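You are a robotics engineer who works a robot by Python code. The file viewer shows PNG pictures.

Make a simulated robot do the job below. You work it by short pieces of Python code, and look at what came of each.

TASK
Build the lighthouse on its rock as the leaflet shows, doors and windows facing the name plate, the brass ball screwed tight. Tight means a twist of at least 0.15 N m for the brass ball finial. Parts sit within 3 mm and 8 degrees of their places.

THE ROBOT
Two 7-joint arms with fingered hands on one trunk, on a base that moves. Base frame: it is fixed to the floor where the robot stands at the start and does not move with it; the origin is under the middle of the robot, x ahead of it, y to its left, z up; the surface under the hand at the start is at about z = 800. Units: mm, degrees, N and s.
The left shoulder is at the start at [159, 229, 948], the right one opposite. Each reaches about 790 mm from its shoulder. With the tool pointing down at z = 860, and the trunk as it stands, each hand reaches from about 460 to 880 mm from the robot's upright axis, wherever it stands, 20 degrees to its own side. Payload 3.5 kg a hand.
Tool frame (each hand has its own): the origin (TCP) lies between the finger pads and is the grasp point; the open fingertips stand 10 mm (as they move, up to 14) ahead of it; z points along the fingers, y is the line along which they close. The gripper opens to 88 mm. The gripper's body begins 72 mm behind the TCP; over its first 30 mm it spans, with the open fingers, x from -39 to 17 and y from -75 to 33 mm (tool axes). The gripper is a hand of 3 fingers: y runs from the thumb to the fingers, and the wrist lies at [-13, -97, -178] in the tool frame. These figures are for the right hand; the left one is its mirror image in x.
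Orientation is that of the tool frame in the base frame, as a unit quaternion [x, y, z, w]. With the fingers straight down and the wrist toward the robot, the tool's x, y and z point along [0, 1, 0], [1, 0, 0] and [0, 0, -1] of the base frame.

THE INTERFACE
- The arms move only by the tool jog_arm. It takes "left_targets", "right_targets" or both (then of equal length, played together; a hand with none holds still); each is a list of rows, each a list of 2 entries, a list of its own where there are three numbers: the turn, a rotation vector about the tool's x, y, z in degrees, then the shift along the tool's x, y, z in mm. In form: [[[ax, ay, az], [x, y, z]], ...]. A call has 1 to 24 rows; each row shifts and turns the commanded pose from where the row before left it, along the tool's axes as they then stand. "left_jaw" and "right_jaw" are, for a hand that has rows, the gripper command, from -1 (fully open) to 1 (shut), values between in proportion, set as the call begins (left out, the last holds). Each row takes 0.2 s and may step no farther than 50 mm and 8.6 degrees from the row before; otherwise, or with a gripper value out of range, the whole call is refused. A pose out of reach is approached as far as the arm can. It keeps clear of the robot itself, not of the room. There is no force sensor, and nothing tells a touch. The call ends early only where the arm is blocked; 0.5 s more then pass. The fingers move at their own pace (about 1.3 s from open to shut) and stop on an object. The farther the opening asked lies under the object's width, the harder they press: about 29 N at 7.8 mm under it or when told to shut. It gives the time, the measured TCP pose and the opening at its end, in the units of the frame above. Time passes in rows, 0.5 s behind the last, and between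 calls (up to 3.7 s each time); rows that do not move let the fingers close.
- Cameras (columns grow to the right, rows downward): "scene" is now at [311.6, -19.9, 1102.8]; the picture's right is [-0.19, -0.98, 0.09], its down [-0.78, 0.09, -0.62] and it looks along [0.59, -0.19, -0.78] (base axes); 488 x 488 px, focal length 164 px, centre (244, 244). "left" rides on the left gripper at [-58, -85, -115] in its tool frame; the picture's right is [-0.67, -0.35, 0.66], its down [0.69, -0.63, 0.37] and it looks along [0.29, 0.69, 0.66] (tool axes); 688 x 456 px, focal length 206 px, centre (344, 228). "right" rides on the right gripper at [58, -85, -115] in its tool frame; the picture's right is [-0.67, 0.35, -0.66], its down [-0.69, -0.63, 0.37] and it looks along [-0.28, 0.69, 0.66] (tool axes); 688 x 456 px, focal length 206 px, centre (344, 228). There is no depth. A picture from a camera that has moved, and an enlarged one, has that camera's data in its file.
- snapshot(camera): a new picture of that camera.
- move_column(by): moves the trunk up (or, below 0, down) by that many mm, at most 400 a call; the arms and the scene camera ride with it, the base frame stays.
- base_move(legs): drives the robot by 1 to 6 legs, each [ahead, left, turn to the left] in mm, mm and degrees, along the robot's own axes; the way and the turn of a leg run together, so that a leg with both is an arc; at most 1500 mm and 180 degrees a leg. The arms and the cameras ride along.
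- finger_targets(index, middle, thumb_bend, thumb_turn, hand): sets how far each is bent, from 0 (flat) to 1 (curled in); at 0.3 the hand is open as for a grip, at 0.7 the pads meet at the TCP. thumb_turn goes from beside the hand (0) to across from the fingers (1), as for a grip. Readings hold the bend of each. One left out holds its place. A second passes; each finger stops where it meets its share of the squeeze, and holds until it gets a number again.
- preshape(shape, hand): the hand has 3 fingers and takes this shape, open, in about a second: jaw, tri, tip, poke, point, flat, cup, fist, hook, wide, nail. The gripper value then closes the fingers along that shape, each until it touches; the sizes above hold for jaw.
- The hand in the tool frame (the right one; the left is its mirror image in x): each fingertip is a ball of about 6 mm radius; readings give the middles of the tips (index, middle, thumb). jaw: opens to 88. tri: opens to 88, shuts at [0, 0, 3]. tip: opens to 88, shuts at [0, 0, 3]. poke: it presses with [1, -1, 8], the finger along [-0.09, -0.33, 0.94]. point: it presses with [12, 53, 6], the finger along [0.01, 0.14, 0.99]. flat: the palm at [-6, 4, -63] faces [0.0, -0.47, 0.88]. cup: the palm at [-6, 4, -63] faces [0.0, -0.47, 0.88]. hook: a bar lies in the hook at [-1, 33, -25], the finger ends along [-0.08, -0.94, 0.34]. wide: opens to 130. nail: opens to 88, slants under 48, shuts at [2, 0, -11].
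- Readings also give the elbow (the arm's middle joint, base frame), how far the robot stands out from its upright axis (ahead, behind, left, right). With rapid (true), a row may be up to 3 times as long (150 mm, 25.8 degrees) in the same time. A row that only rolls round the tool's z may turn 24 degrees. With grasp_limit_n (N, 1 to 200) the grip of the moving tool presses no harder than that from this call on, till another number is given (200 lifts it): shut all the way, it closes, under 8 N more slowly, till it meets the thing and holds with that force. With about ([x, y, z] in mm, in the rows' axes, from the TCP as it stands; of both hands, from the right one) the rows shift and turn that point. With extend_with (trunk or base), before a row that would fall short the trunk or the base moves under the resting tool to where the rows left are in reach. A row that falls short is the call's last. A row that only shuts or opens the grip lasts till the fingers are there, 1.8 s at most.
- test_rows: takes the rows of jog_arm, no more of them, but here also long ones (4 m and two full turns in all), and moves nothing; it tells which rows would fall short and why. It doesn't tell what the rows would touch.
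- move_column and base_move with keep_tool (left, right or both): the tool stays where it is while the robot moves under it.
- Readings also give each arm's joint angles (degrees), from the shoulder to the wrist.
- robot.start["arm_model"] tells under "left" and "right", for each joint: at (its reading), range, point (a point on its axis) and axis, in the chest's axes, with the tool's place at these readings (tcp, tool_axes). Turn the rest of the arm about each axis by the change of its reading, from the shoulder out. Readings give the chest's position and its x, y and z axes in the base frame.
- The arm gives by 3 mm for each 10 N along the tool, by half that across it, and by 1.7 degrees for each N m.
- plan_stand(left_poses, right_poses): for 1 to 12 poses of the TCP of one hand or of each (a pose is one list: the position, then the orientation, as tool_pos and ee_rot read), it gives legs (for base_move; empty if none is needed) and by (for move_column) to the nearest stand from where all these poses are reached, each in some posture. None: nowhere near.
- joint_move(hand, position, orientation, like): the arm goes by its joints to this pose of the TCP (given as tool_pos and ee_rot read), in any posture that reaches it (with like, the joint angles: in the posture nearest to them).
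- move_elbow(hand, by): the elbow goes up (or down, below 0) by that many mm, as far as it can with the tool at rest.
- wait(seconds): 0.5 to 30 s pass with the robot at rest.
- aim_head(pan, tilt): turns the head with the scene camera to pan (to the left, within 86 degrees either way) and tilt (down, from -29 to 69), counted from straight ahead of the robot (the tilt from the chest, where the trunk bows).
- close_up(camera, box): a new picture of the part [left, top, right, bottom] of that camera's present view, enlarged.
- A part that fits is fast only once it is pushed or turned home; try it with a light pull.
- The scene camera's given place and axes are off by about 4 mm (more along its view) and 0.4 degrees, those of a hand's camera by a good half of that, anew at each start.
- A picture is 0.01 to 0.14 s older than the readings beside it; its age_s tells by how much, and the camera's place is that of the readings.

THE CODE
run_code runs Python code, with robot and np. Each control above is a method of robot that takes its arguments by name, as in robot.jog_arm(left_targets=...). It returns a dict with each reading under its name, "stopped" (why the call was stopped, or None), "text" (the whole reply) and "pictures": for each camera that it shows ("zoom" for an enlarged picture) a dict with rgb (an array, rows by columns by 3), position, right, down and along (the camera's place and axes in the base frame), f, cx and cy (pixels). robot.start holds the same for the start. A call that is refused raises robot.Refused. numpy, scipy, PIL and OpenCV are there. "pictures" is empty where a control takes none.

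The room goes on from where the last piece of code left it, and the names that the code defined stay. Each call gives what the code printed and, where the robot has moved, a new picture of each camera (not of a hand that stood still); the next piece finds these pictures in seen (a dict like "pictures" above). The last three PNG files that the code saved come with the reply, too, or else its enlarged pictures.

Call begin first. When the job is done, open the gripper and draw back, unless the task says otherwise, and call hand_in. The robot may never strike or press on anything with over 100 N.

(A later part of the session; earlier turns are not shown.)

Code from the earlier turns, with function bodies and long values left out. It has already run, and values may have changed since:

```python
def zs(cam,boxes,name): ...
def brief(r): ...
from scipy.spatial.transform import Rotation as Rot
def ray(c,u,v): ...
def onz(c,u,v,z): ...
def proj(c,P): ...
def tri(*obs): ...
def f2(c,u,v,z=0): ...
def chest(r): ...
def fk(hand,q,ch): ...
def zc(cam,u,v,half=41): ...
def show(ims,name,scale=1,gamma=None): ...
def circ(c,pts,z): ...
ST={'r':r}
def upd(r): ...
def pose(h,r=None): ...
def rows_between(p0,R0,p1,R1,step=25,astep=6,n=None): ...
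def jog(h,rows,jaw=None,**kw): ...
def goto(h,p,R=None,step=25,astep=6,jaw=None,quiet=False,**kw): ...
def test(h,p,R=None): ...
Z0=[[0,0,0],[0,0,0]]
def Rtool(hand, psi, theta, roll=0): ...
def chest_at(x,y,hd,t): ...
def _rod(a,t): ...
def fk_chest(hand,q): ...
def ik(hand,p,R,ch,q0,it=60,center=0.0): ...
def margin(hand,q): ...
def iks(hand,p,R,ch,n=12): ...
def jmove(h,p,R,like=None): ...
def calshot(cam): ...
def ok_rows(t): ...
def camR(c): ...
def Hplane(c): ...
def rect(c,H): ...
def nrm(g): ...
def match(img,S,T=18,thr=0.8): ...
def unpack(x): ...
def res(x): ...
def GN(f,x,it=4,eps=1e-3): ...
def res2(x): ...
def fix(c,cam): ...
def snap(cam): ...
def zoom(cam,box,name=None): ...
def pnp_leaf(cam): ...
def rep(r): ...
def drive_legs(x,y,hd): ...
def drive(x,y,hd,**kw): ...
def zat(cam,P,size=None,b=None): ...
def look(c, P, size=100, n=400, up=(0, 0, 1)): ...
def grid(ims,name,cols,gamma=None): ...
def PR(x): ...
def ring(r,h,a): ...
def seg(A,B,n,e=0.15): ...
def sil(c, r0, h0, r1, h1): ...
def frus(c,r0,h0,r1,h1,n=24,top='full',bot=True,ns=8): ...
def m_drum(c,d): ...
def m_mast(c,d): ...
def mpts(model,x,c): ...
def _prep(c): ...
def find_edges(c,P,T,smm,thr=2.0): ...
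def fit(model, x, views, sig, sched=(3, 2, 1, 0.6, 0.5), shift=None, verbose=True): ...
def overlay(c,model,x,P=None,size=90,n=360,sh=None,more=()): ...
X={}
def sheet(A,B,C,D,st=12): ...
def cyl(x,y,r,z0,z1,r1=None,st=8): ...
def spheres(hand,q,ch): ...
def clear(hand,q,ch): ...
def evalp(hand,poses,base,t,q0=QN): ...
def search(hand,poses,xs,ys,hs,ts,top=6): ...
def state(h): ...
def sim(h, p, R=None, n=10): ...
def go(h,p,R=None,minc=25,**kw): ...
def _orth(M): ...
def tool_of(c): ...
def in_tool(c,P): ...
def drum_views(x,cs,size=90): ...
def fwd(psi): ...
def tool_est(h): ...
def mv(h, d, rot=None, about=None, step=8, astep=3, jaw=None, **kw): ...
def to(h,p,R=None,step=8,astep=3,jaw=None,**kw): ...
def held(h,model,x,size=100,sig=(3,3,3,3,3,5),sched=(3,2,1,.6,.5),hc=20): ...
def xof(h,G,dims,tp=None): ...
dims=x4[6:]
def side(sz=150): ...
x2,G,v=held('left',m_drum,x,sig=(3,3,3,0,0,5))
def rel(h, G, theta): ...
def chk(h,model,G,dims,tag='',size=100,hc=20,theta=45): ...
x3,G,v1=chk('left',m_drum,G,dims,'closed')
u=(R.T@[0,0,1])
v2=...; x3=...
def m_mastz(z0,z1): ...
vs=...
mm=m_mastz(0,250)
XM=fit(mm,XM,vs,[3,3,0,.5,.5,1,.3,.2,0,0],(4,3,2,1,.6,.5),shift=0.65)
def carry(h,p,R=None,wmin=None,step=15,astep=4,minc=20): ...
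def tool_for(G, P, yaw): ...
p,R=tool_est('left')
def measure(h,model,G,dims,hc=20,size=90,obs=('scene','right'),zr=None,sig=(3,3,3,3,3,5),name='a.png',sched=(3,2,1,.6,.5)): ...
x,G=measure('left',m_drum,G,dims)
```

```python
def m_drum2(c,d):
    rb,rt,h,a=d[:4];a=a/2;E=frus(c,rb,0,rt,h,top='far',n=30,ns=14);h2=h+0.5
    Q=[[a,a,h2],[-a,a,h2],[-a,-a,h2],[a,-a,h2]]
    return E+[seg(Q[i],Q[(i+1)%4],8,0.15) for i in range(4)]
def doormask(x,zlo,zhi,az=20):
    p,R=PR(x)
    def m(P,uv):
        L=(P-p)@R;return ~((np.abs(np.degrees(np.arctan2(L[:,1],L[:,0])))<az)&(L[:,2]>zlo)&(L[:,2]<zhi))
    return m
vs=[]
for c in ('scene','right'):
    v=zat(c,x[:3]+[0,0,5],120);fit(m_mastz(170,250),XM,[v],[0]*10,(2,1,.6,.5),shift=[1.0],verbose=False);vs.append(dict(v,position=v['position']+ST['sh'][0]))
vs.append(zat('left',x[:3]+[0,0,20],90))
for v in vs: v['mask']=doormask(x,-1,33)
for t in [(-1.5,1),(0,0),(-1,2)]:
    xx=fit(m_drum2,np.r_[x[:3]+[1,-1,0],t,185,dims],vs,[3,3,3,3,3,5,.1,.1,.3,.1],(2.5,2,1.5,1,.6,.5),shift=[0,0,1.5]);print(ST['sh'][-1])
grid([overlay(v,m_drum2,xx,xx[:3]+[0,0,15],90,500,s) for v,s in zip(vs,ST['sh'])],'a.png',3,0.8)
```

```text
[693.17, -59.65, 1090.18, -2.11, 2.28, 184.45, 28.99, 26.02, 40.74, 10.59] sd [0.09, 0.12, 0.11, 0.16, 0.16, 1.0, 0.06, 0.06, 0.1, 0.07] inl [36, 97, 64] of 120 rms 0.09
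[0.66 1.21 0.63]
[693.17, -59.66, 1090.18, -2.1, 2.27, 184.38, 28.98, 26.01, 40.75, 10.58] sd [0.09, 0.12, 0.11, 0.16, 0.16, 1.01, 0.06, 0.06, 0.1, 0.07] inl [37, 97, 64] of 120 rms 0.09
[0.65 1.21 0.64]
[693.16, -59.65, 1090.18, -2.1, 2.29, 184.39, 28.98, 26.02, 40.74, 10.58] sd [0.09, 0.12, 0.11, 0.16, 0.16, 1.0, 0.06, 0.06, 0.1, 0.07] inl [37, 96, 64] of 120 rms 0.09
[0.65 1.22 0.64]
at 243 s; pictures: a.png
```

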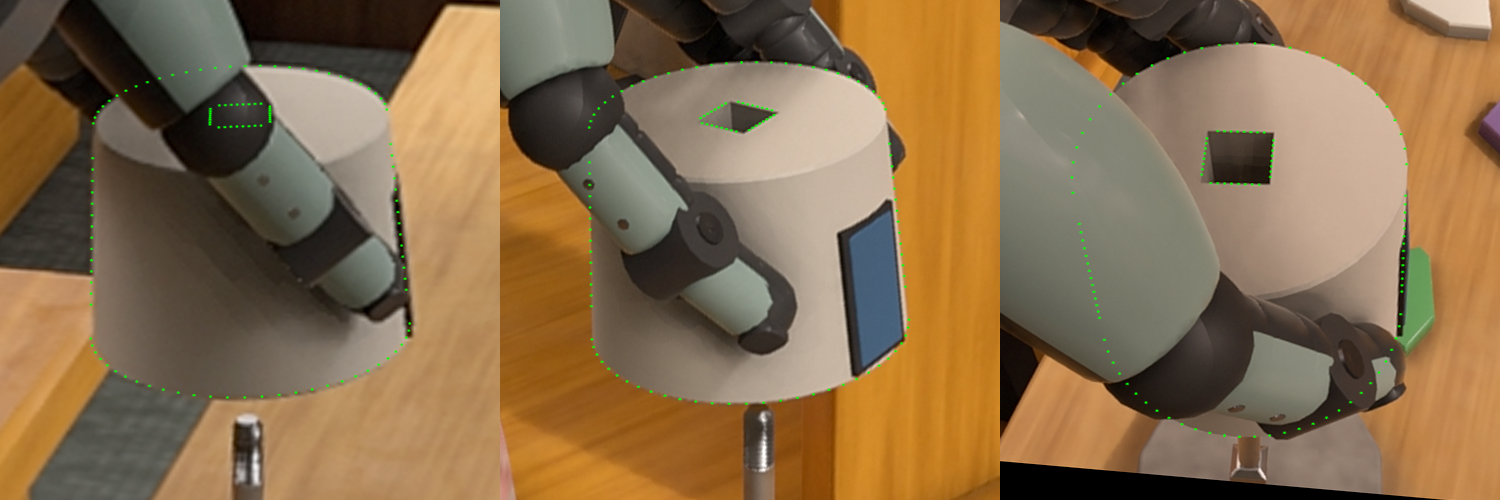

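```python
dims=xx[6:].copy()
def held(h,model,x,size=100,sig=(3,3,3,3,3,5),sched=(3,2,1,.6,.5),hc=20,mask=None,verbose=True):
    v=zat(h,PR(x)[0]+[0,0,hc],size)
    if mask: v['mask']=mask(x)
    x=fit(model,x,[v],list(sig)+[0]*(len(x)-6),sched,verbose=verbose)
    p,R=tool_of(v);pp,RR=PR(x);return x,(R.T@(pp-p),R.T@RR),v
def measure(h,model,G,dims,hc=20,size=90,obs=('scene','right'),zr=None,sig=(3,3,3,3,3,5),name='a.png',sched=(3,2,1.5,1,.6,.5),mask=None):
    x,G2,vh=held(h,model,xof(h,G,dims),size=size,hc=hc,mask=mask,verbose=False,sig=sig)
    vs=[];zb=x[2]-XM[2];mm=m_mastz(*(zr or (zb-70,zb+110)));ms=[]
    for c in obs:
        v=zat(c,x[:3]+[0,0,hc-15],size+30)
        fit(mm,XM,[v],[0]*10,(2,1,.6,.5),shift=[1.0],verbose=False);vs.append(dict(v,position=v['position']+ST['sh'][0]));ms.append(ST['sh'][0][:2])
        if mask: vs[-1]['mask']=mask(x)
    x=fit(model,x,vs+[vh],list(sig)+[0]*len(dims),sched,shift=[0]*len(vs)+[1.5]);sh=ST['sh'].copy()
    p,R=tool_of(vh);p=p+sh[-1];pp,RR=PR(x);G2=(R.T@(pp-p),R.T@RR)
    print('  off mast',x[:2]-XM[:2],'z',round(x[2],1),'tilt',x[3:5],'yaw',round((x[5]-XM[5]+180)%360-180,1),'| mast shifts',*ms,'hand',sh[-1],'G',G2[0],'w',ST['r'][h+'_gripper_width'],'t',ST['r']['time'])
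    if name: grid([overlay(v,model,x,x[:3]+[0,0,hc-10],size+20,400,s,more=[(mm,XM)]) for v,s in zip(vs+[vh],sh)],name,3,0.8)
    return x,G2
def correct(h,x,z,yaw=True,step=6,gain=1.0,off=(0,0)):
    p,R=PR(x);Rt=Rot.from_euler('z',XM[5] if yaw is True else (x[5] if yaw is False else yaw),degrees=True).as_matrix()
    rot=np.degrees(Rot.from_matrix(Rt@R.T).as_rotvec())
    d=np.r_[(XM[:2]+off-p[:2])*gain,z-p[2]]
    return mv(h,d,rot*gain,about=p,step=step,astep=2)
dm=lambda x:doormask(x,-1,33)
p,R=tool_of(vs[-1]);p=p+ST['sh'][-1];pp,RR=PR(xx);G=(R.T@(pp-p),R.T@RR)
correct('left',xx,1080)
x,G=measure('left',m_drum2,G,dims,mask=dm)
if np.hypot(*(x[:2]-XM[:2]))>1.2 or np.hypot(*x[3:5])>1:
    correct('left',x,1078);x,G=measure('left',m_drum2,G,dims,mask=dm)
if np.hypot(*(x[:2]-XM[:2]))<1.5 and np.hypot(*x[3:5])<1.2:
    mv('left',[0,0,-20],step=5);x,G=measure('left',m_drum2,G,dims,mask=dm,name=None)
    correct('left',x,1010,step=8);x,G=measure('left',m_drum2,G,dims,mask=dm,name='b.png')
```

```text
[694.78, -62.23, 1080.74, 0.12, -0.16, -175.2, 28.98, 26.02, 40.74, 10.58] sd [0.11, 0.13, 0.06, 0.13, 0.14, 0.91] inl [42, 98, 66] of 120 rms 0.10
  off mast [0.88 0.87] z 1080.7 tilt [ 0.12 -0.16] yaw -0.1 | mast shifts [-0.06  0.11] [-0.17 -0.21] hand [0.12 1.83 1.18] G [22.76  0.74 11.46] w 52.2 t 244.1
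[694.29, -62.79, 1078.13, 0.1, -0.03, -174.97, 28.98, 26.02, 40.74, 10.58] sd [0.1, 0.12, 0.06, 0.14, 0.14, 0.93] inl [51, 93, 65] of 120 rms 0.10
  off mast [0.39 0.3 ] z 1078.1 tilt [ 0.1  -0.03] yaw 0.1 | mast shifts [-0.12  0.1 ] [-0.01 -0.1 ] hand [0.24 3.23 1.08] G [22.66  0.68 11.45] w 52.6 t 244.5
[693.51, -63.28, 1059.22, 0.32, 0.35, -175.08, 28.98, 26.02, 40.74, 10.58] sd [0.1, 0.13, 0.08, 0.16, 0.16, 0.9] inl [24, 87, 64] of 120 rms 0.10
  off mast [-0.39 -0.18] z 1059.2 tilt [0.32 0.35] yaw 0.0 | mast shifts [-0.16  0.  ] [-0.17 -0.16] hand [-0.26  1.74  1.72] G [22.54  0.5  11.49] w 52.6 t 245.6
[692.85, -63.38, 1009.46, -0.14, 1.19, -173.34, 28.98, 26.02, 40.74, 10.58] sd [0.08, 0.12, 0.09, 0.15, 0.15, 0.92] inl [28, 82, 64] of 120 rms 0.11
  off mast [-1.04 -0.28] z 1009.5 tilt [-0.14  1.19] yaw 1.8 | mast shifts [-0.05  0.04] [-0.05 -0.23] hand [0.63 0.77 2.1 ] G [21.89  0.26 11.93] w 52.4 t 247.5
at 247 s; pictures: scene, left, a.png, b.png
```

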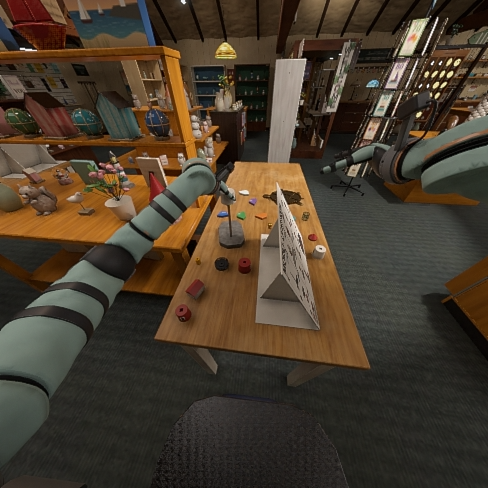

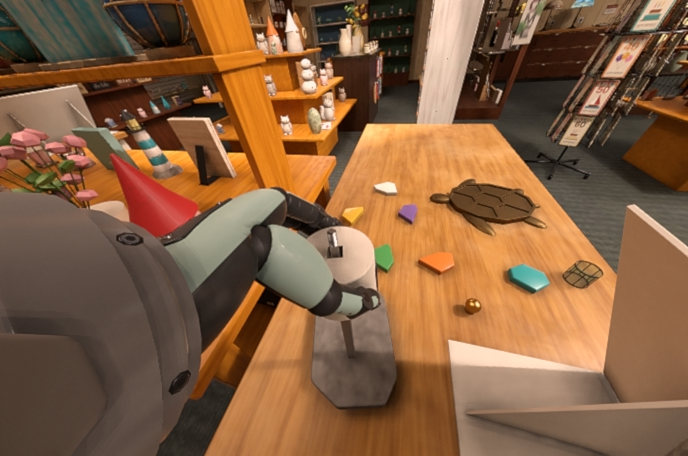

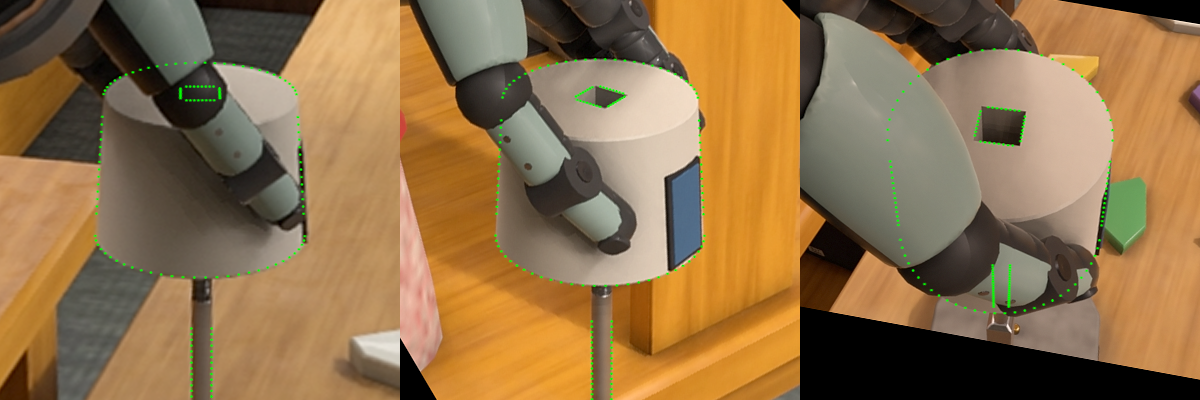

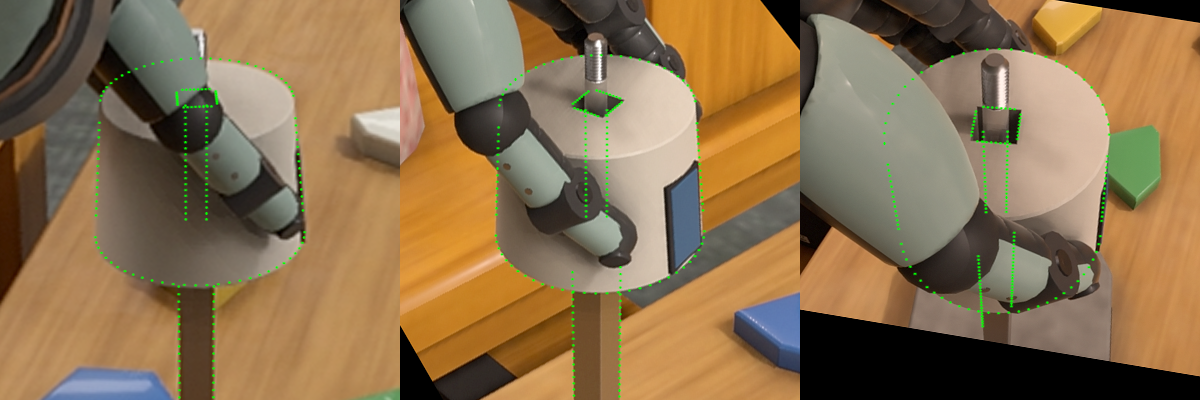

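```python
correct('left',x,1004,gain=0.5,step=3)
x,G=measure('left',m_drum2,G,dims,mask=dm,name=None)
correct('left',x,994,gain=0.6,step=2.5)
x,G=measure('left',m_drum2,G,dims,mask=dm,name='a.png')
```

```text
[692.75, -62.7, 1004.91, -0.07, 0.54, -174.34, 28.98, 26.02, 40.74, 10.58] sd [0.09, 0.13, 0.1, 0.15, 0.15, 0.98] inl [26, 84, 56] of 120 rms 0.11
  off mast [-1.15  0.4 ] z 1004.9 tilt [-0.07  0.54] yaw 0.8 | mast shifts [-0.2   0.04] [-0.16 -0.33] hand [0.92 1.63 1.92] G [21.89  0.31 11.88] w 52.4 t 248.2
[694.82, -64.03, 992.33, -0.68, 1.06, -174.92, 28.98, 26.02, 40.74, 10.58] sd [0.15, 0.17, 0.13, 0.16, 0.15, 0.91] inl [12, 97, 55] of 120 rms 0.09
  off mast [ 0.92 -0.93] z 992.3 tilt [-0.68  1.06] yaw 0.2 | mast shifts [-0.12  0.03] [-0.04 -0.19] hand [0.85 1.44 1.68] G [21.58 -0.05 11.95] w 52.5 t 249.5
at 250 s; pictures: scene, left, a.png
```

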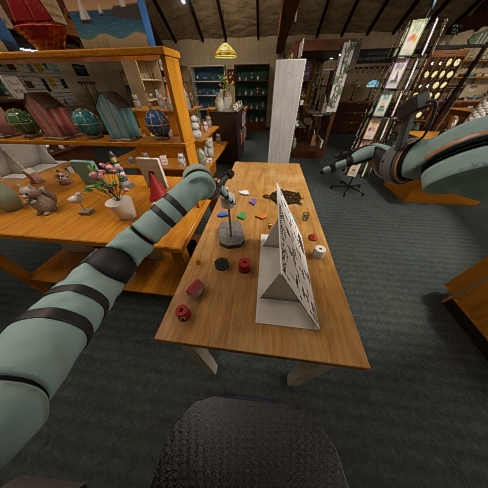

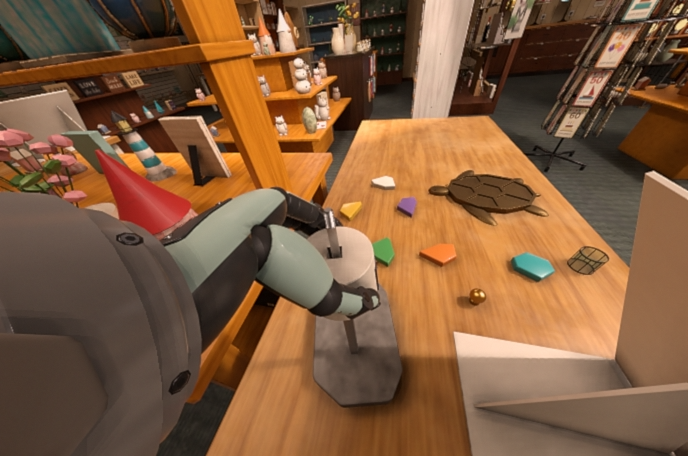

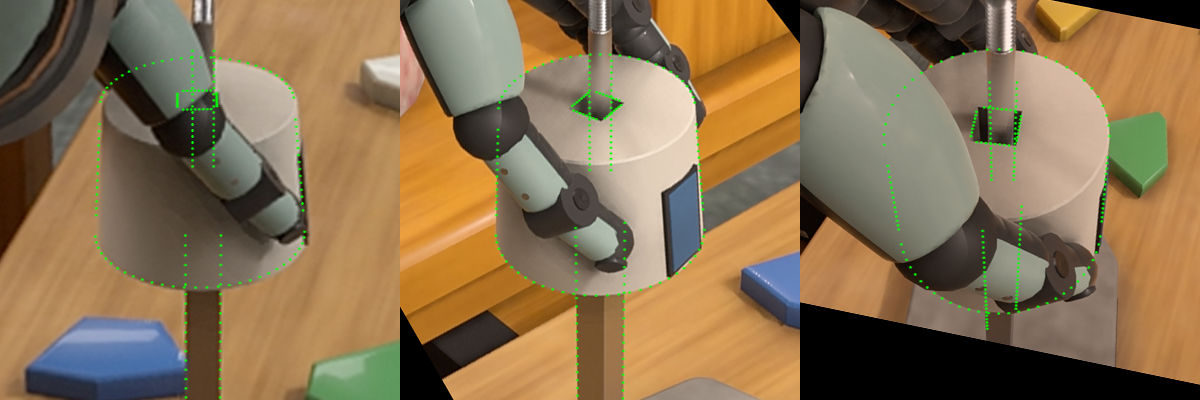

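```python
correct('left',x,980,gain=0.8,step=4)
x,G=measure('left',m_drum2,G,dims,mask=dm,name=None)
G0=G
for z in [955,925]:
    if abs(G[0]-G0[0]).max()>2: break
    correct('left',x,z,gain=0.5,step=6)
    x,G=measure('left',m_drum2,G,dims,mask=dm,name='a.png',zr=(x[2]-XM[2]-90,240))
print(ST['r']['left_joint angles'],ST['r']['left_elbow'],state('left'))
```

```text
[693.85, -62.81, 980.96, -0.24, 0.31, -175.11, 28.98, 26.02, 40.74, 10.58] sd [0.1, 0.12, 0.1, 0.15, 0.14, 0.83] inl [27, 89, 56] of 120 rms 0.09
  off mast [-0.04  0.29] z 981.0 tilt [-0.24  0.31] yaw 0.0 | mast shifts [-0.11  0.07] [-0.09 -0.19] hand [0.29 2.18 2.21] G [21.64  0.65 12.22] w 52.5 t 250.6
[694.29, -63.34, 954.62, -0.9, -0.35, -175.92, 28.98, 26.02, 40.74, 10.58] sd [0.11, 0.14, 0.1, 0.17, 0.18, 1.08] inl [61, 34, 53] of 120 rms 0.10
  off mast [ 0.39 -0.24] z 954.6 tilt [-0.9  -0.35] yaw -0.8 | mast shifts [-0.17 -0.02] [-0.04 -0.09] hand [0.66 1.28 0.75] G [22.19  0.81 12.29] w 52.0 t 251.9
[693.99, -63.16, 926.35, -0.53, 0.29, -175.85, 28.98, 26.02, 40.74, 10.58] sd [0.1, 0.15, 0.12, 0.16, 0.15, 0.97] inl [29, 70, 45] of 120 rms 0.10
  off mast [ 0.09 -0.06] z 926.4 tilt [-0.53  0.29] yaw -0.7 | mast shifts [-0.11  0.04] [-0.08 -0.22] hand [0.37 1.71 1.61] G [21.89  0.96 12.34] w 52.0 t 253.3
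[69.0, 31.5, -35.5, 69.4, 50.1, -71.1, 104.4] [929.1, 291.0, 1026.7] (104, 'leaflet')
at 253 s; pictures: scene, left, a.png
```

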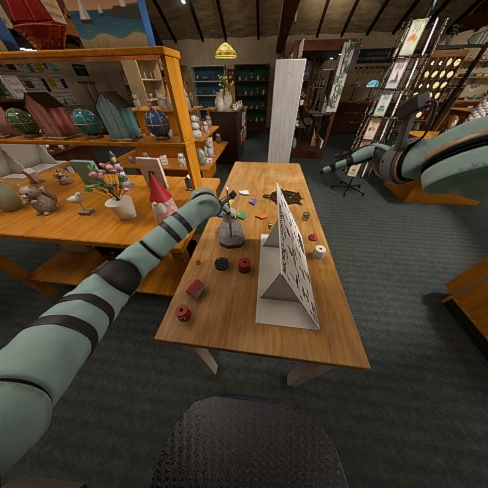

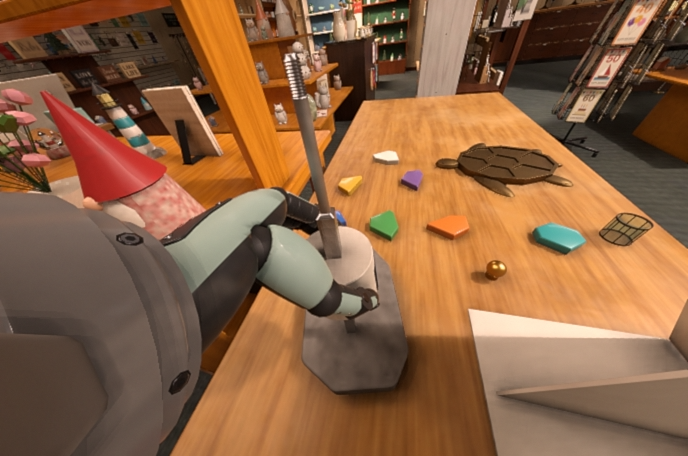

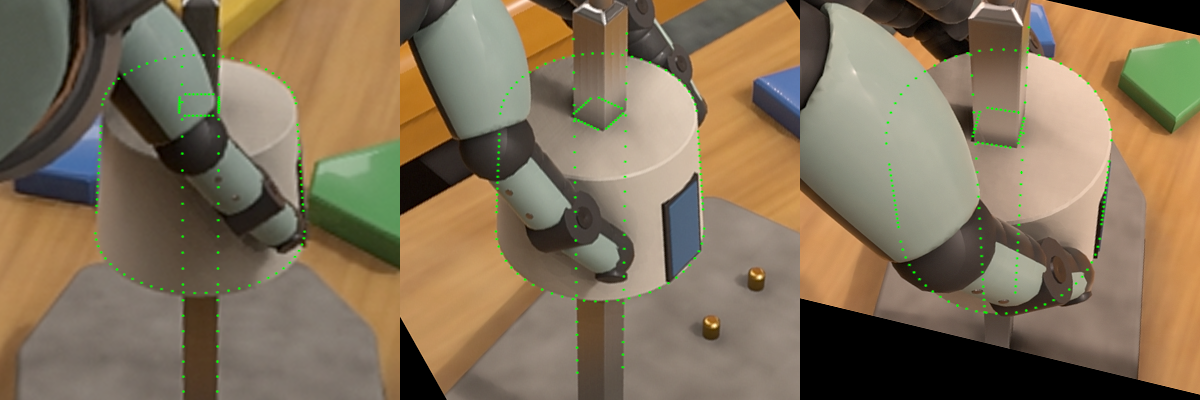

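```python
for z in [890,855,834]:
    if abs(G[0]-G0[0]).max()>2: print('shifted in hand');break
    correct('left',x,z,gain=0.5,step=7)
    x,G=measure('left',m_drum2,G,dims,mask=dm,name=None,zr=(x[2]-XM[2]-90,160))
else:
    for dz in [-4,-3]:
        mv('left',[0,0,dz],step=2);x,G=measure('left',m_drum2,G,dims,mask=dm,name='a.png',zr=(40,160));print(pose('left')[0])
print(ST['r']['left_joint angles'],ST['r']['left_elbow'],state('left'))
```

```text
[694.59, -64.6, 890.01, -0.17, -0.07, -175.28, 28.98, 26.02, 40.74, 10.58] sd [0.14, 0.16, 0.16, 0.16, 0.16, 1.01] inl [19, 75, 48] of 120 rms 0.08
  off mast [ 0.69 -1.5 ] z 890.0 tilt [-0.17 -0.07] yaw -0.2 | mast shifts [-0.23  0.  ] [-0.07 -0.11] hand [0.66 0.86 2.75] G [22.13  0.64 11.73] w 52.0 t 254.7
[694.56, -64.24, 854.06, 0.62, -0.93, -172.95, 28.98, 26.02, 40.74, 10.58] sd [0.15, 0.14, 0.12, 0.17, 0.23, 1.15] inl [34, 41, 37] of 120 rms 0.11
  off mast [ 0.67 -1.14] z 854.1 tilt [ 0.62 -0.93] yaw 2.2 | mast shifts [-0.3   0.03] [-0.24 -0.25] hand [ 0.81 -0.09  0.2 ] G [21.52 -0.1  10.25] w 52.0 t 256.4
[693.97, -63.95, 835.61, -0.23, 0.84, -175.62, 28.98, 26.02, 40.74, 10.58] sd [0.12, 0.13, 0.15, 0.15, 0.18, 1.03] inl [24, 71, 47] of 120 rms 0.08
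  off mast [ 0.07 -0.85] z 835.6 tilt [-0.23  0.84] yaw -0.5 | mast shifts [-0.29 -0.01] [-0.12 -0.16] hand [0.89 0.36 1.33] G [21.34  1.28 11.83] w 52.0 t 257.2
[693.74, -63.41, 830.62, 0.23, -0.35, -174.52, 28.98, 26.02, 40.74, 10.58] sd [0.1, 0.14, 0.12, 0.19, 0.17, 1.04] inl [52, 29, 42] of 120 rms 0.09
  off mast [-0.16 -0.31] z 830.6 tilt [ 0.23 -0.35] yaw 0.6 | mast shifts [-0.19  0.05] [-0.12 -0.23] hand [-0.15  1.35  1.18] G [21.62  1.43 11.47] w 52.0 t 257.9
[684.3 -68.  851.9]
[693.66, -63.33, 827.92, -0.03, -0.31, -173.41, 28.98, 26.02, 40.74, 10.58] sd [0.14, 0.17, 0.12, 0.21, 0.21, 1.31] inl [55, 26, 44] of 120 rms 0.10
  off mast [-0.24 -0.23] z 827.9 tilt [-0.03 -0.31] yaw 1.7 | mast shifts [-0.17  0.07] [-0.11 -0.26] hand [0.14 1.39 1.  ] G [21.57  1.62 11.56] w 52.0 t 258.8
[684.9 -68.5 848.5]
[63.4, 27.6, -39.9, 60.9, 40.8, -55.1, 101.3] [918.7, 304.3, 984.5] (71, 'table')
at 259 s; pictures: scene, left, a.png
```

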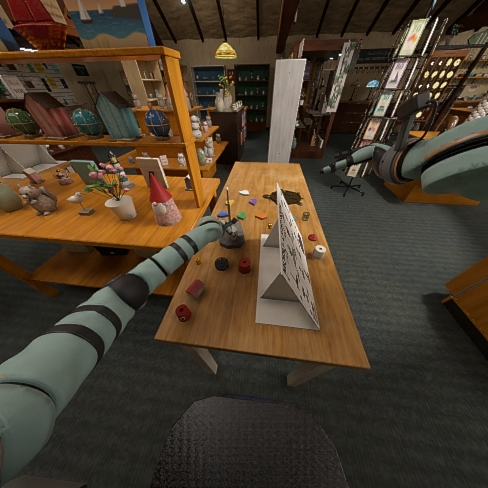

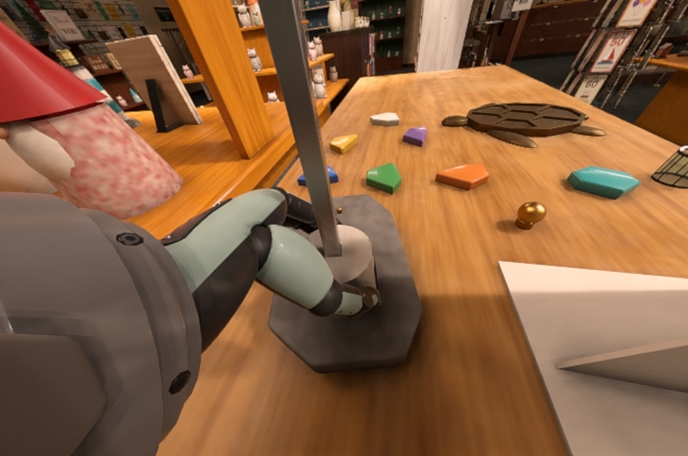

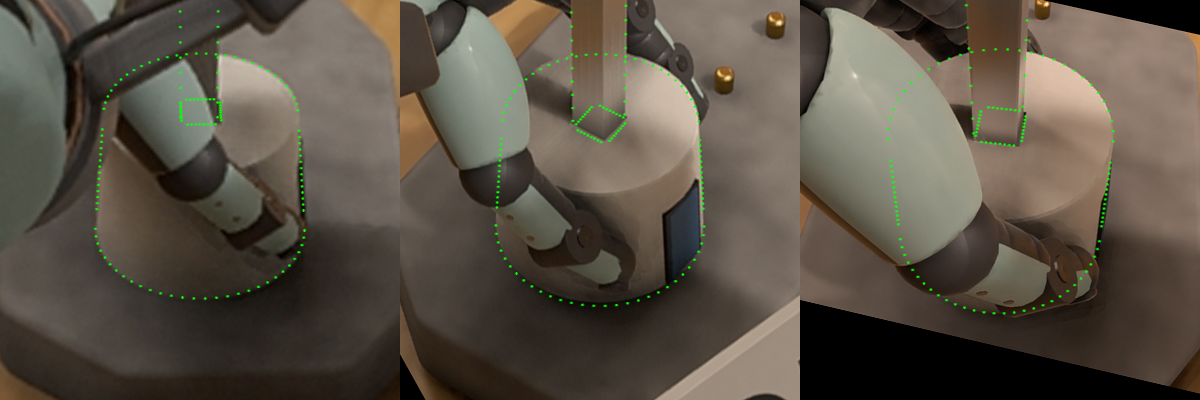

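```python
mv('left',[0,0,-2],step=2);x,G=measure('left',m_drum2,G,dims,mask=dm,name=None,zr=(40,160))
r=jog('left',[Z0],jaw=-0.7);print(r['left_gripper_width'])
p,R=tool_est('left');psi=np.degrees(np.arctan2(R[1,2],R[0,2]))
mv('left',-fwd(psi)*30+[0,0,20],step=8);mv('left',-fwd(psi)*50+[0,0,70],step=15);upd(robot.wait(seconds=0.5))
vs=drum_views(x,['scene','right','left'])
for v in vs: v['mask']=dm(x)
X['wbig']=xs=fit(m_drum2,x,vs,[2,2,3,1,1,5,0,0,0,0],(3,2,1,.6,.5),shift=0.65);print(ST['sh'])
grid([overlay(v,m_drum2,xs,size=130,n=400,sh=s) for v,s in zip(vs,ST['sh'])],'a.png',3,0.8)
```

```text
[693.78, -64.41, 827.07, -0.32, -0.36, -174.78, 28.98, 26.02, 40.74, 10.58] sd [0.13, 0.19, 0.16, 0.2, 0.2, 1.14] inl [59, 13, 47] of 120 rms 0.10
  off mast [-0.11 -1.31] z 827.1 tilt [-0.32 -0.36] yaw 0.3 | mast shifts [-0.13  0.06] [-0.16 -0.27] hand [ 0.79 -0.17  1.23] G [21.57  1.95 11.45] w 52.1 t 259.2
76.1
[693.79, -64.49, 826.95, -0.45, -0.07, -175.59, 28.98, 26.02, 40.74, 10.58] sd [0.14, 0.35, 0.3, 0.11, 0.11, 0.92] inl [76, 98, 100] of 120 rms 0.09
[[ 0.03 -0.01  0.01]
 [-0.96 -0.15 -0.45]
 [ 0.16  0.44  0.21]]
at 264 s; pictures: scene, left, a.png
```

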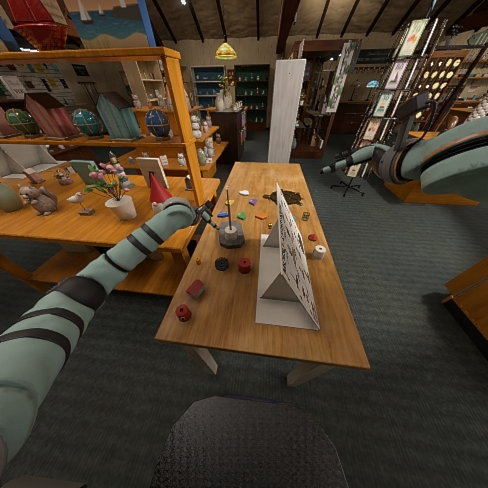

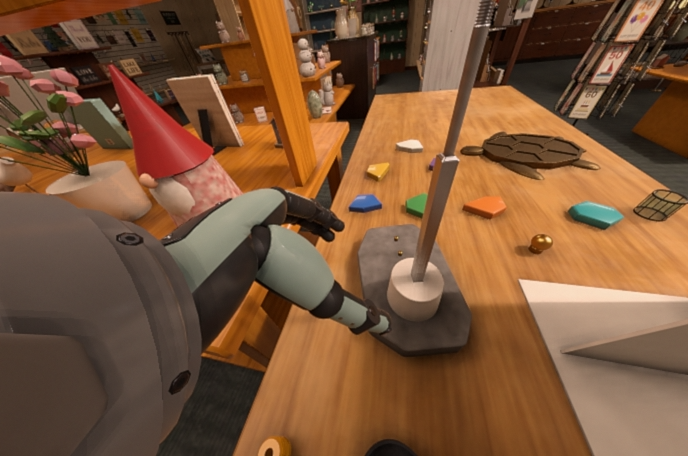

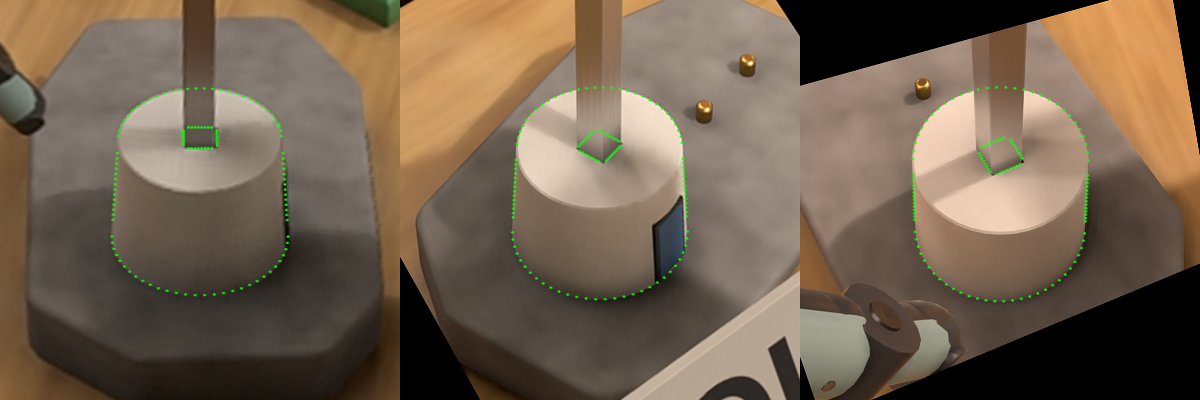

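```python
import inspect
def fit(model,x,views,sig,sched=(3,2,1,0.6,0.5),shift=None,verbose=True):
    x=np.array(x,float);x0=x.copy();sig=np.array(sig,float);fr=np.where(sig>0)[0];nv=len(views)
    if shift is None: shift=[0]*nv
    if np.isscalar(shift): shift=[0.12 if c['cam']=='scene' else shift for c in views]
    SS=np.array([np.ones(3)*np.array(s,float) for s in shift]);sv=SS>0;sh=np.zeros((nv,3))
    def vw(i,sh): 
        _prep(views[i]);return dict(views[i],position=views[i]['position']+sh[i])
    for smm in sched:
        D=[find_edges(vw(i,sh),*mpts(model,x,vw(i,sh)),smm) for i in range(nv)];ok=np.concatenate([d[3] for d in D])
        def f(y):
            xx=x.copy();xx[fr]=y[:len(fr)];s2=sh.copy();s2[sv]=y[len(fr):]
            e=np.concatenate([((proj(vw(i,s2),mpts(model,xx,vw(i,s2))[0])-D[i][0])*D[i][1]).sum(1)/D[i][2] for i in range(nv)])
            return e,np.r_[(xx-x0)[fr]/sig[fr],s2[sv]/SS[sv]]
        y=np.r_[x[fr],sh[sv]];e0,p0=f(y);Js=[f(y+1e-3*u) for u in np.eye(len(y))]
        Je=np.array([(a-e0)/1e-3 for a,b in Js]).T;Jp=np.array([(b-p0)/1e-3 for a,b in Js]).T;Je=np.clip(Je,-20,20);dy=0*y
        for k in range(12):
            e=e0+Je@dy;s=max(0.15,smm*0.5*0.75**k);w=ok/(1+(e/s)**2)**2/0.2**2
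            A=Je.T@(Je*w[:,None])+Jp.T@Jp;dy=-np.linalg.solve(A,Je.T@(w*e0)+Jp.T@p0)
        y=y+dy;x[fr]=y[:len(fr)];sh[sv]=y[len(fr):];e=e0+Je@dy
    inl=ok&(np.abs(e)<0.25);sd=np.zeros(len(x));sd[fr]=np.sqrt(np.diag(np.linalg.inv(A)))[:len(fr)]
    cnt=[int(a.sum()) for a in np.split(inl,np.cumsum([len(d[3]) for d in D])[:-1])]
    if verbose: print(np.round(x,2).tolist(),'sd',np.round(sd[fr],2).tolist(),'inl',cnt,'of',len(D[0][3]),'rms %.2f'%np.sqrt((e[inl]**2).mean()))
    ST['sh']=sh;ST['sd']=sd;ST['inl']=cnt
    return x
def measure(h,model,G,dims,hc=20,size=90,obs=None,zr=None,sig=(3,3,3,3,3,5),name=None,sched=(3,2,1.5,1,.6,.5),mask=None):
    obs=obs or ('scene','right' if h=='left' else 'left')
    x,G2,vh=held(h,model,xof(h,G,dims),size=size,hc=hc,mask=mask,verbose=False,sig=sig)
    vs=[];zb=x[2]-XM[2];mm=m_mastz(*(zr or (max(zb-70,ST.get('ztop',0)+8),zb+110)));ms=[]
    for c in obs:
        v=zat(c,x[:3]+[0,0,hc-15],size+30)
        fit(mm,XM,[v],[0]*10,(2,1,.6,.5),shift=[1.0],verbose=False);vs.append(dict(v,position=v['position']+ST['sh'][0]));ms.append(round(float(ST['sh'][0]@np.cross([0,0,1],(XM[:3]-v['position']))/np.linalg.norm((XM[:3]-v['position'])[:2])),2))
        if mask: vs[-1]['mask']=mask(x)
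    x=fit(model,x,vs+[vh],list(sig)+[0]*len(dims),sched,shift=[[0,0,0.2 if c=='scene' else 1.0] for c in obs]+[1.5],verbose=False);sh=ST['sh'].copy()
    p,R=tool_of(vh);p=p+sh[-1];pp,RR=PR(x);G2=(R.T@(pp-p),R.T@RR)
    print('off',x[:2]-XM[:2],'z',round(x[2],1),'tilt',x[3:5],'yaw',round((x[5]-XM[5]+180)%360-180,1),'| inl',ST['inl'],'mast',ms,'G',G2[0],'w',ST['r'][h+'_gripper_width'],'t',ST['r']['time'])
    ST['mv']=(vs+[vh],sh,mm)
    if name: grid([overlay(v,model,x,x[:3]+[0,0,hc-10],size+20,400,s,more=[(mm,XM)]) for v,s in zip(vs+[vh],sh)],name,3,0.8)
    return x,G2
XM[:2]=[693.8,-64.0];ST['ztop']=827+41.3-829
def approach(h,model,x,psi,theta=45,back=6,hz=23,jaw=-0.8,up=60,size=90,hc=20,mask=None,sig=(3,3,1,0,0,5)):
    R=Rtool(h,psi,theta);g=np.array([x[0],x[1],800+hz])+back*fwd(psi)
    go(h,g+[0,0,up],R,jaw=jaw,step=20)
    vs=[zat(c,x[:3]+[0,0,hc],size) for c in ['scene',h]]
    if mask:
        for v in vs: v['mask']=mask(x)
    x=fit(model,x,vs,list(sig)+[0]*(len(x)-6),(3,2,1,.6,.5),shift=0.65)
    g=np.array([x[0],x[1],800+hz])+back*fwd(psi)
    to(h,g+[0,0,25],R);to(h,g,R,step=6)
    x2,G,v=held(h,model,x,sig=(3,3,3,0,0,5),size=size,hc=hc,mask=mask);print('rel',rel(h,G,theta),'elbow',ST['r'][h+'_elbow'])
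    grid([overlay(v,model,x2,size=size+40,n=400)],'a.png',1,0.8);return x2,G
wm=lambda x:doormask(x,8,32,22)
go('left',[760,60,1000],Rtool('left',-180,45),step=20)
X['rbig'][6:]=[26.1,23.2,40.74,10.58];X['rbig'][2]=800.5
x,G=approach('left',m_drum2,X['rbig'],-190,jaw=-0.7,mask=wm)
```

```text
left at [ 758.6   59.6 1001.1] err [-1.4 -0.4  1.1] rot err [-0.09  0.18 -0.21] w 73.7 q [51.4, 57.6, -25.2, 102.2, 84.4, -64.2, 82.1] elbow [1078.9, 361.2, 1028.1]
   clearance (211, 'shelftable')
left at [632.5 106.3 881.7] err [-0.31 -0.36 -1.3 ] rot err [-0.05 -0.15  0.33] w 73.7 q [47.6, 38.5, -36.6, 99.0, 65.2, -56.2, 78.4] elbow [1001.4, 360.1, 950.6]
   clearance (87, 'leaflet')
[638.17, 104.43, 801.34, 0.0, 0.0, 162.75, 26.1, 23.2, 40.74, 10.58] sd [0.12, 0.32, 0.38, 1.09] inl [73, 55] of 120 rms 0.08
left at [633.04 104.96 848.69] err [ 0.78 -0.51  0.69] [ 0.06 -0.   -0.21] w 73.7 q [45.5, 37.0, -37.7, 95.0, 64.2, -51.2, 72.7] (61, 'table')
left at [631.44 106.55 822.24] err [-0.82  1.08 -0.76] [-0.26 -0.04 -0.27] w 73.7 q [43.7, 35.4, -38.6, 92.4, 62.0, -47.5, 69.3] (37, 'table')
[637.73, 104.26, 800.14, 0.0, 0.0, 162.55, 26.1, 23.2, 40.74, 10.58] sd [0.13, 0.19, 0.23, 0.95] inl [64] of 120 rms 0.06
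rel [-6.81  1.43 23.05] elbow [994.0, 375.6, 928.7]
at 272 s; pictures: scene, left, a.png
```

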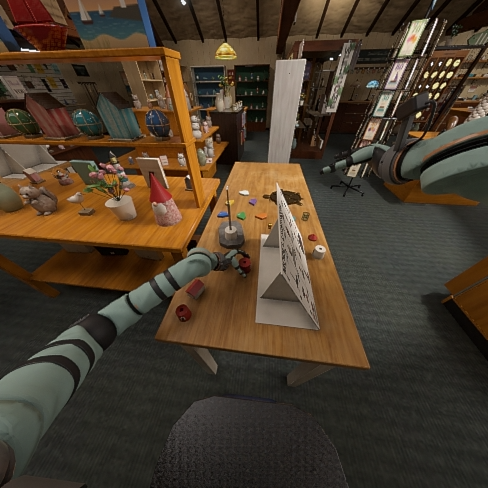

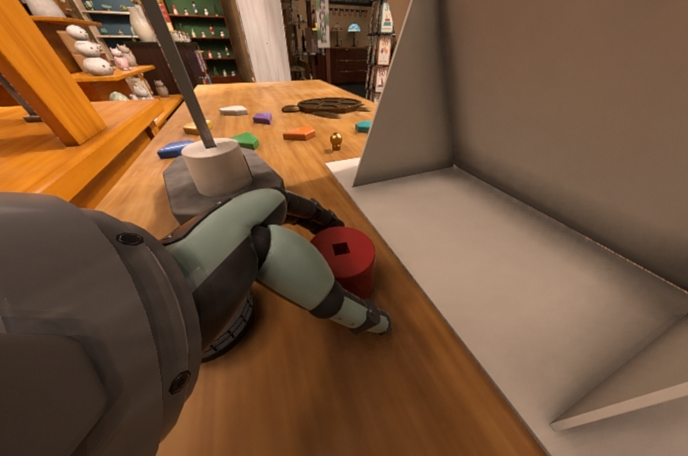

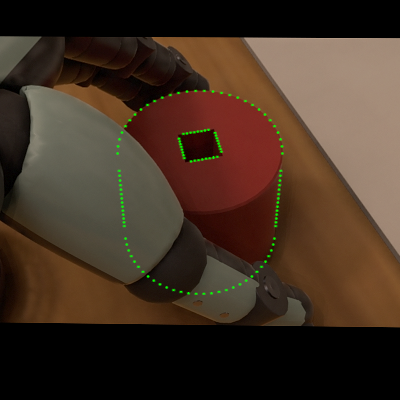

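```python
def grip(h,model,G,dims,force=12,mask=None,theta=45,size=90,hc=20,wait=3):
    jog(h,[Z0],jaw=1,grasp_limit_n=force);jog(h,[Z0]*2)
    out=[]
    for tag in ['closed','lifted','waited']:
        if tag=='lifted': mv(h,[0,0,8],step=4)
        if tag=='waited': upd(robot.wait(seconds=wait))
        x,G2,v=held(h,model,xof(h,G,dims),size=size,hc=hc,mask=mask,verbose=False);r=ST['r']
        print(tag,'w',r[h+'_gripper_width'],'rel',rel(h,G2,theta),'z',round(x[2],1),'tilt',x[3:5],'inl',ST['inl']);G=G2;out.append(rel(h,G2,theta))
    ST['gv']=(v,x)
    if np.abs(out[2]-out[1]).max()>1 or abs(out[1][2]-out[0][2])>2: raise RuntimeError('creeping')
    return G
dims=x[6:].copy()
G=grip('left',m_drum2,G,dims,mask=wm)
p,R=tool_est('left');carry('left',p+[0,0,60],step=10)
carry('left',*tool_for(G,[700,60,985],180))
carry('left',*tool_for(G,[700,20,1095],185))
carry('left',*tool_for(G,[XM[0],XM[1],1090],185))
x,G=measure('left',m_drum2,G,dims,mask=wm)
correct('left',x,1080)
x,G=measure('left',m_drum2,G,dims,mask=wm,name='a.png')
```

```text
closed w 13.6 rel [-7.47  1.34 22.43] z 801.2 tilt [-1.95  0.31] inl [23]
lifted w 7.8 rel [-6.82  0.15 22.21] z 806.8 tilt [-1.22  0.46] inl [18]
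waited w 0.0 rel [-5.26 -0.32 22.34] z 806.6 tilt [0.76 2.52] inl [16]
Traceback (most recent call last):
  File "code53", line 13, in <module>
    G=grip('left',m_drum2,G,dims,mask=wm)
  File "code53", line 10, in grip
    if np.abs(out[2]-out[1]).max()>1 or abs(out[1][2]-out[0][2])>2: raise RuntimeError('creeping')
                                                                    ^^^^^^^^^^^^^^^^^^^^^^^^^^^^^^
RuntimeError: creeping
at 279 s; pictures: scene, left, 652_zoom.png, 657_zoom.png, 661_zoom.png
```

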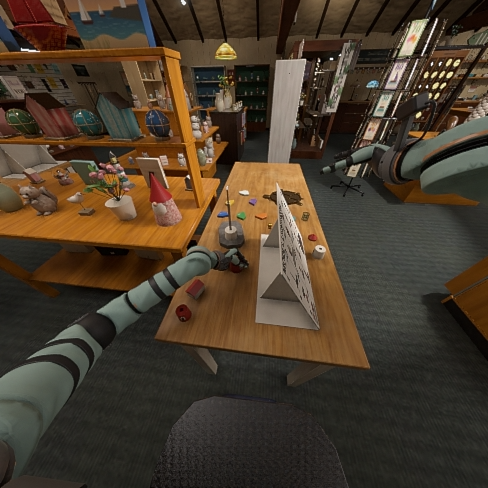

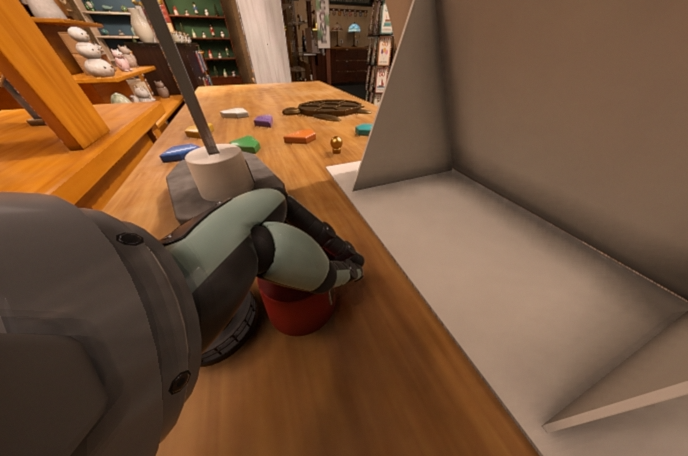

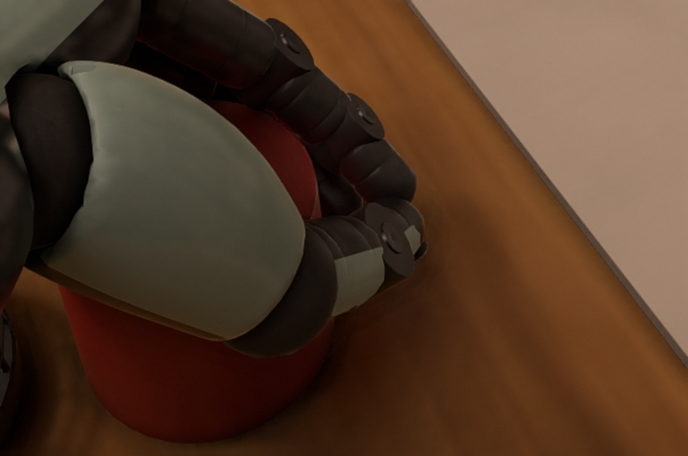

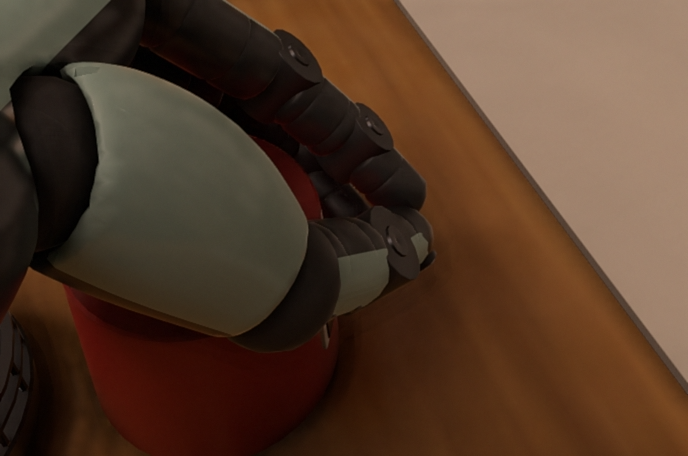

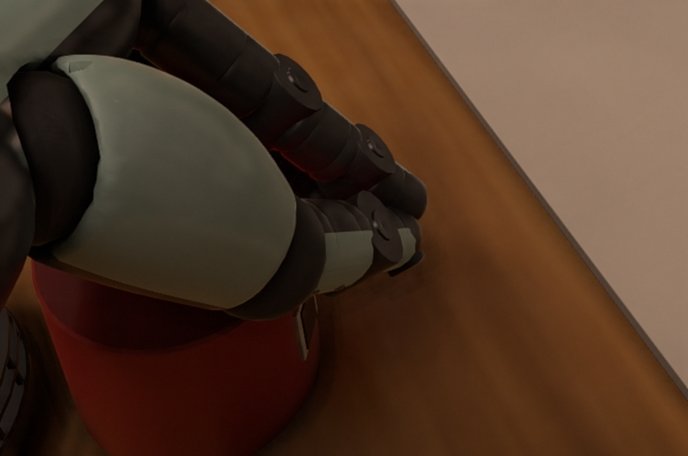

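```python
jog('left',[Z0],jaw=-0.8)
mv('left',[0,0,25],step=6);mv('left',np.array([60,10,60]),step=15);upd(robot.wait(seconds=0.5))
vs=[zat(c,[690,95,815],170) for c in ['scene','left','right']];L=[look(v,[690,95,815],170,450) for v in vs];grid(L,'a.png',3,0.8)
```

```text
at 283 s; pictures: scene, left, a.png
```

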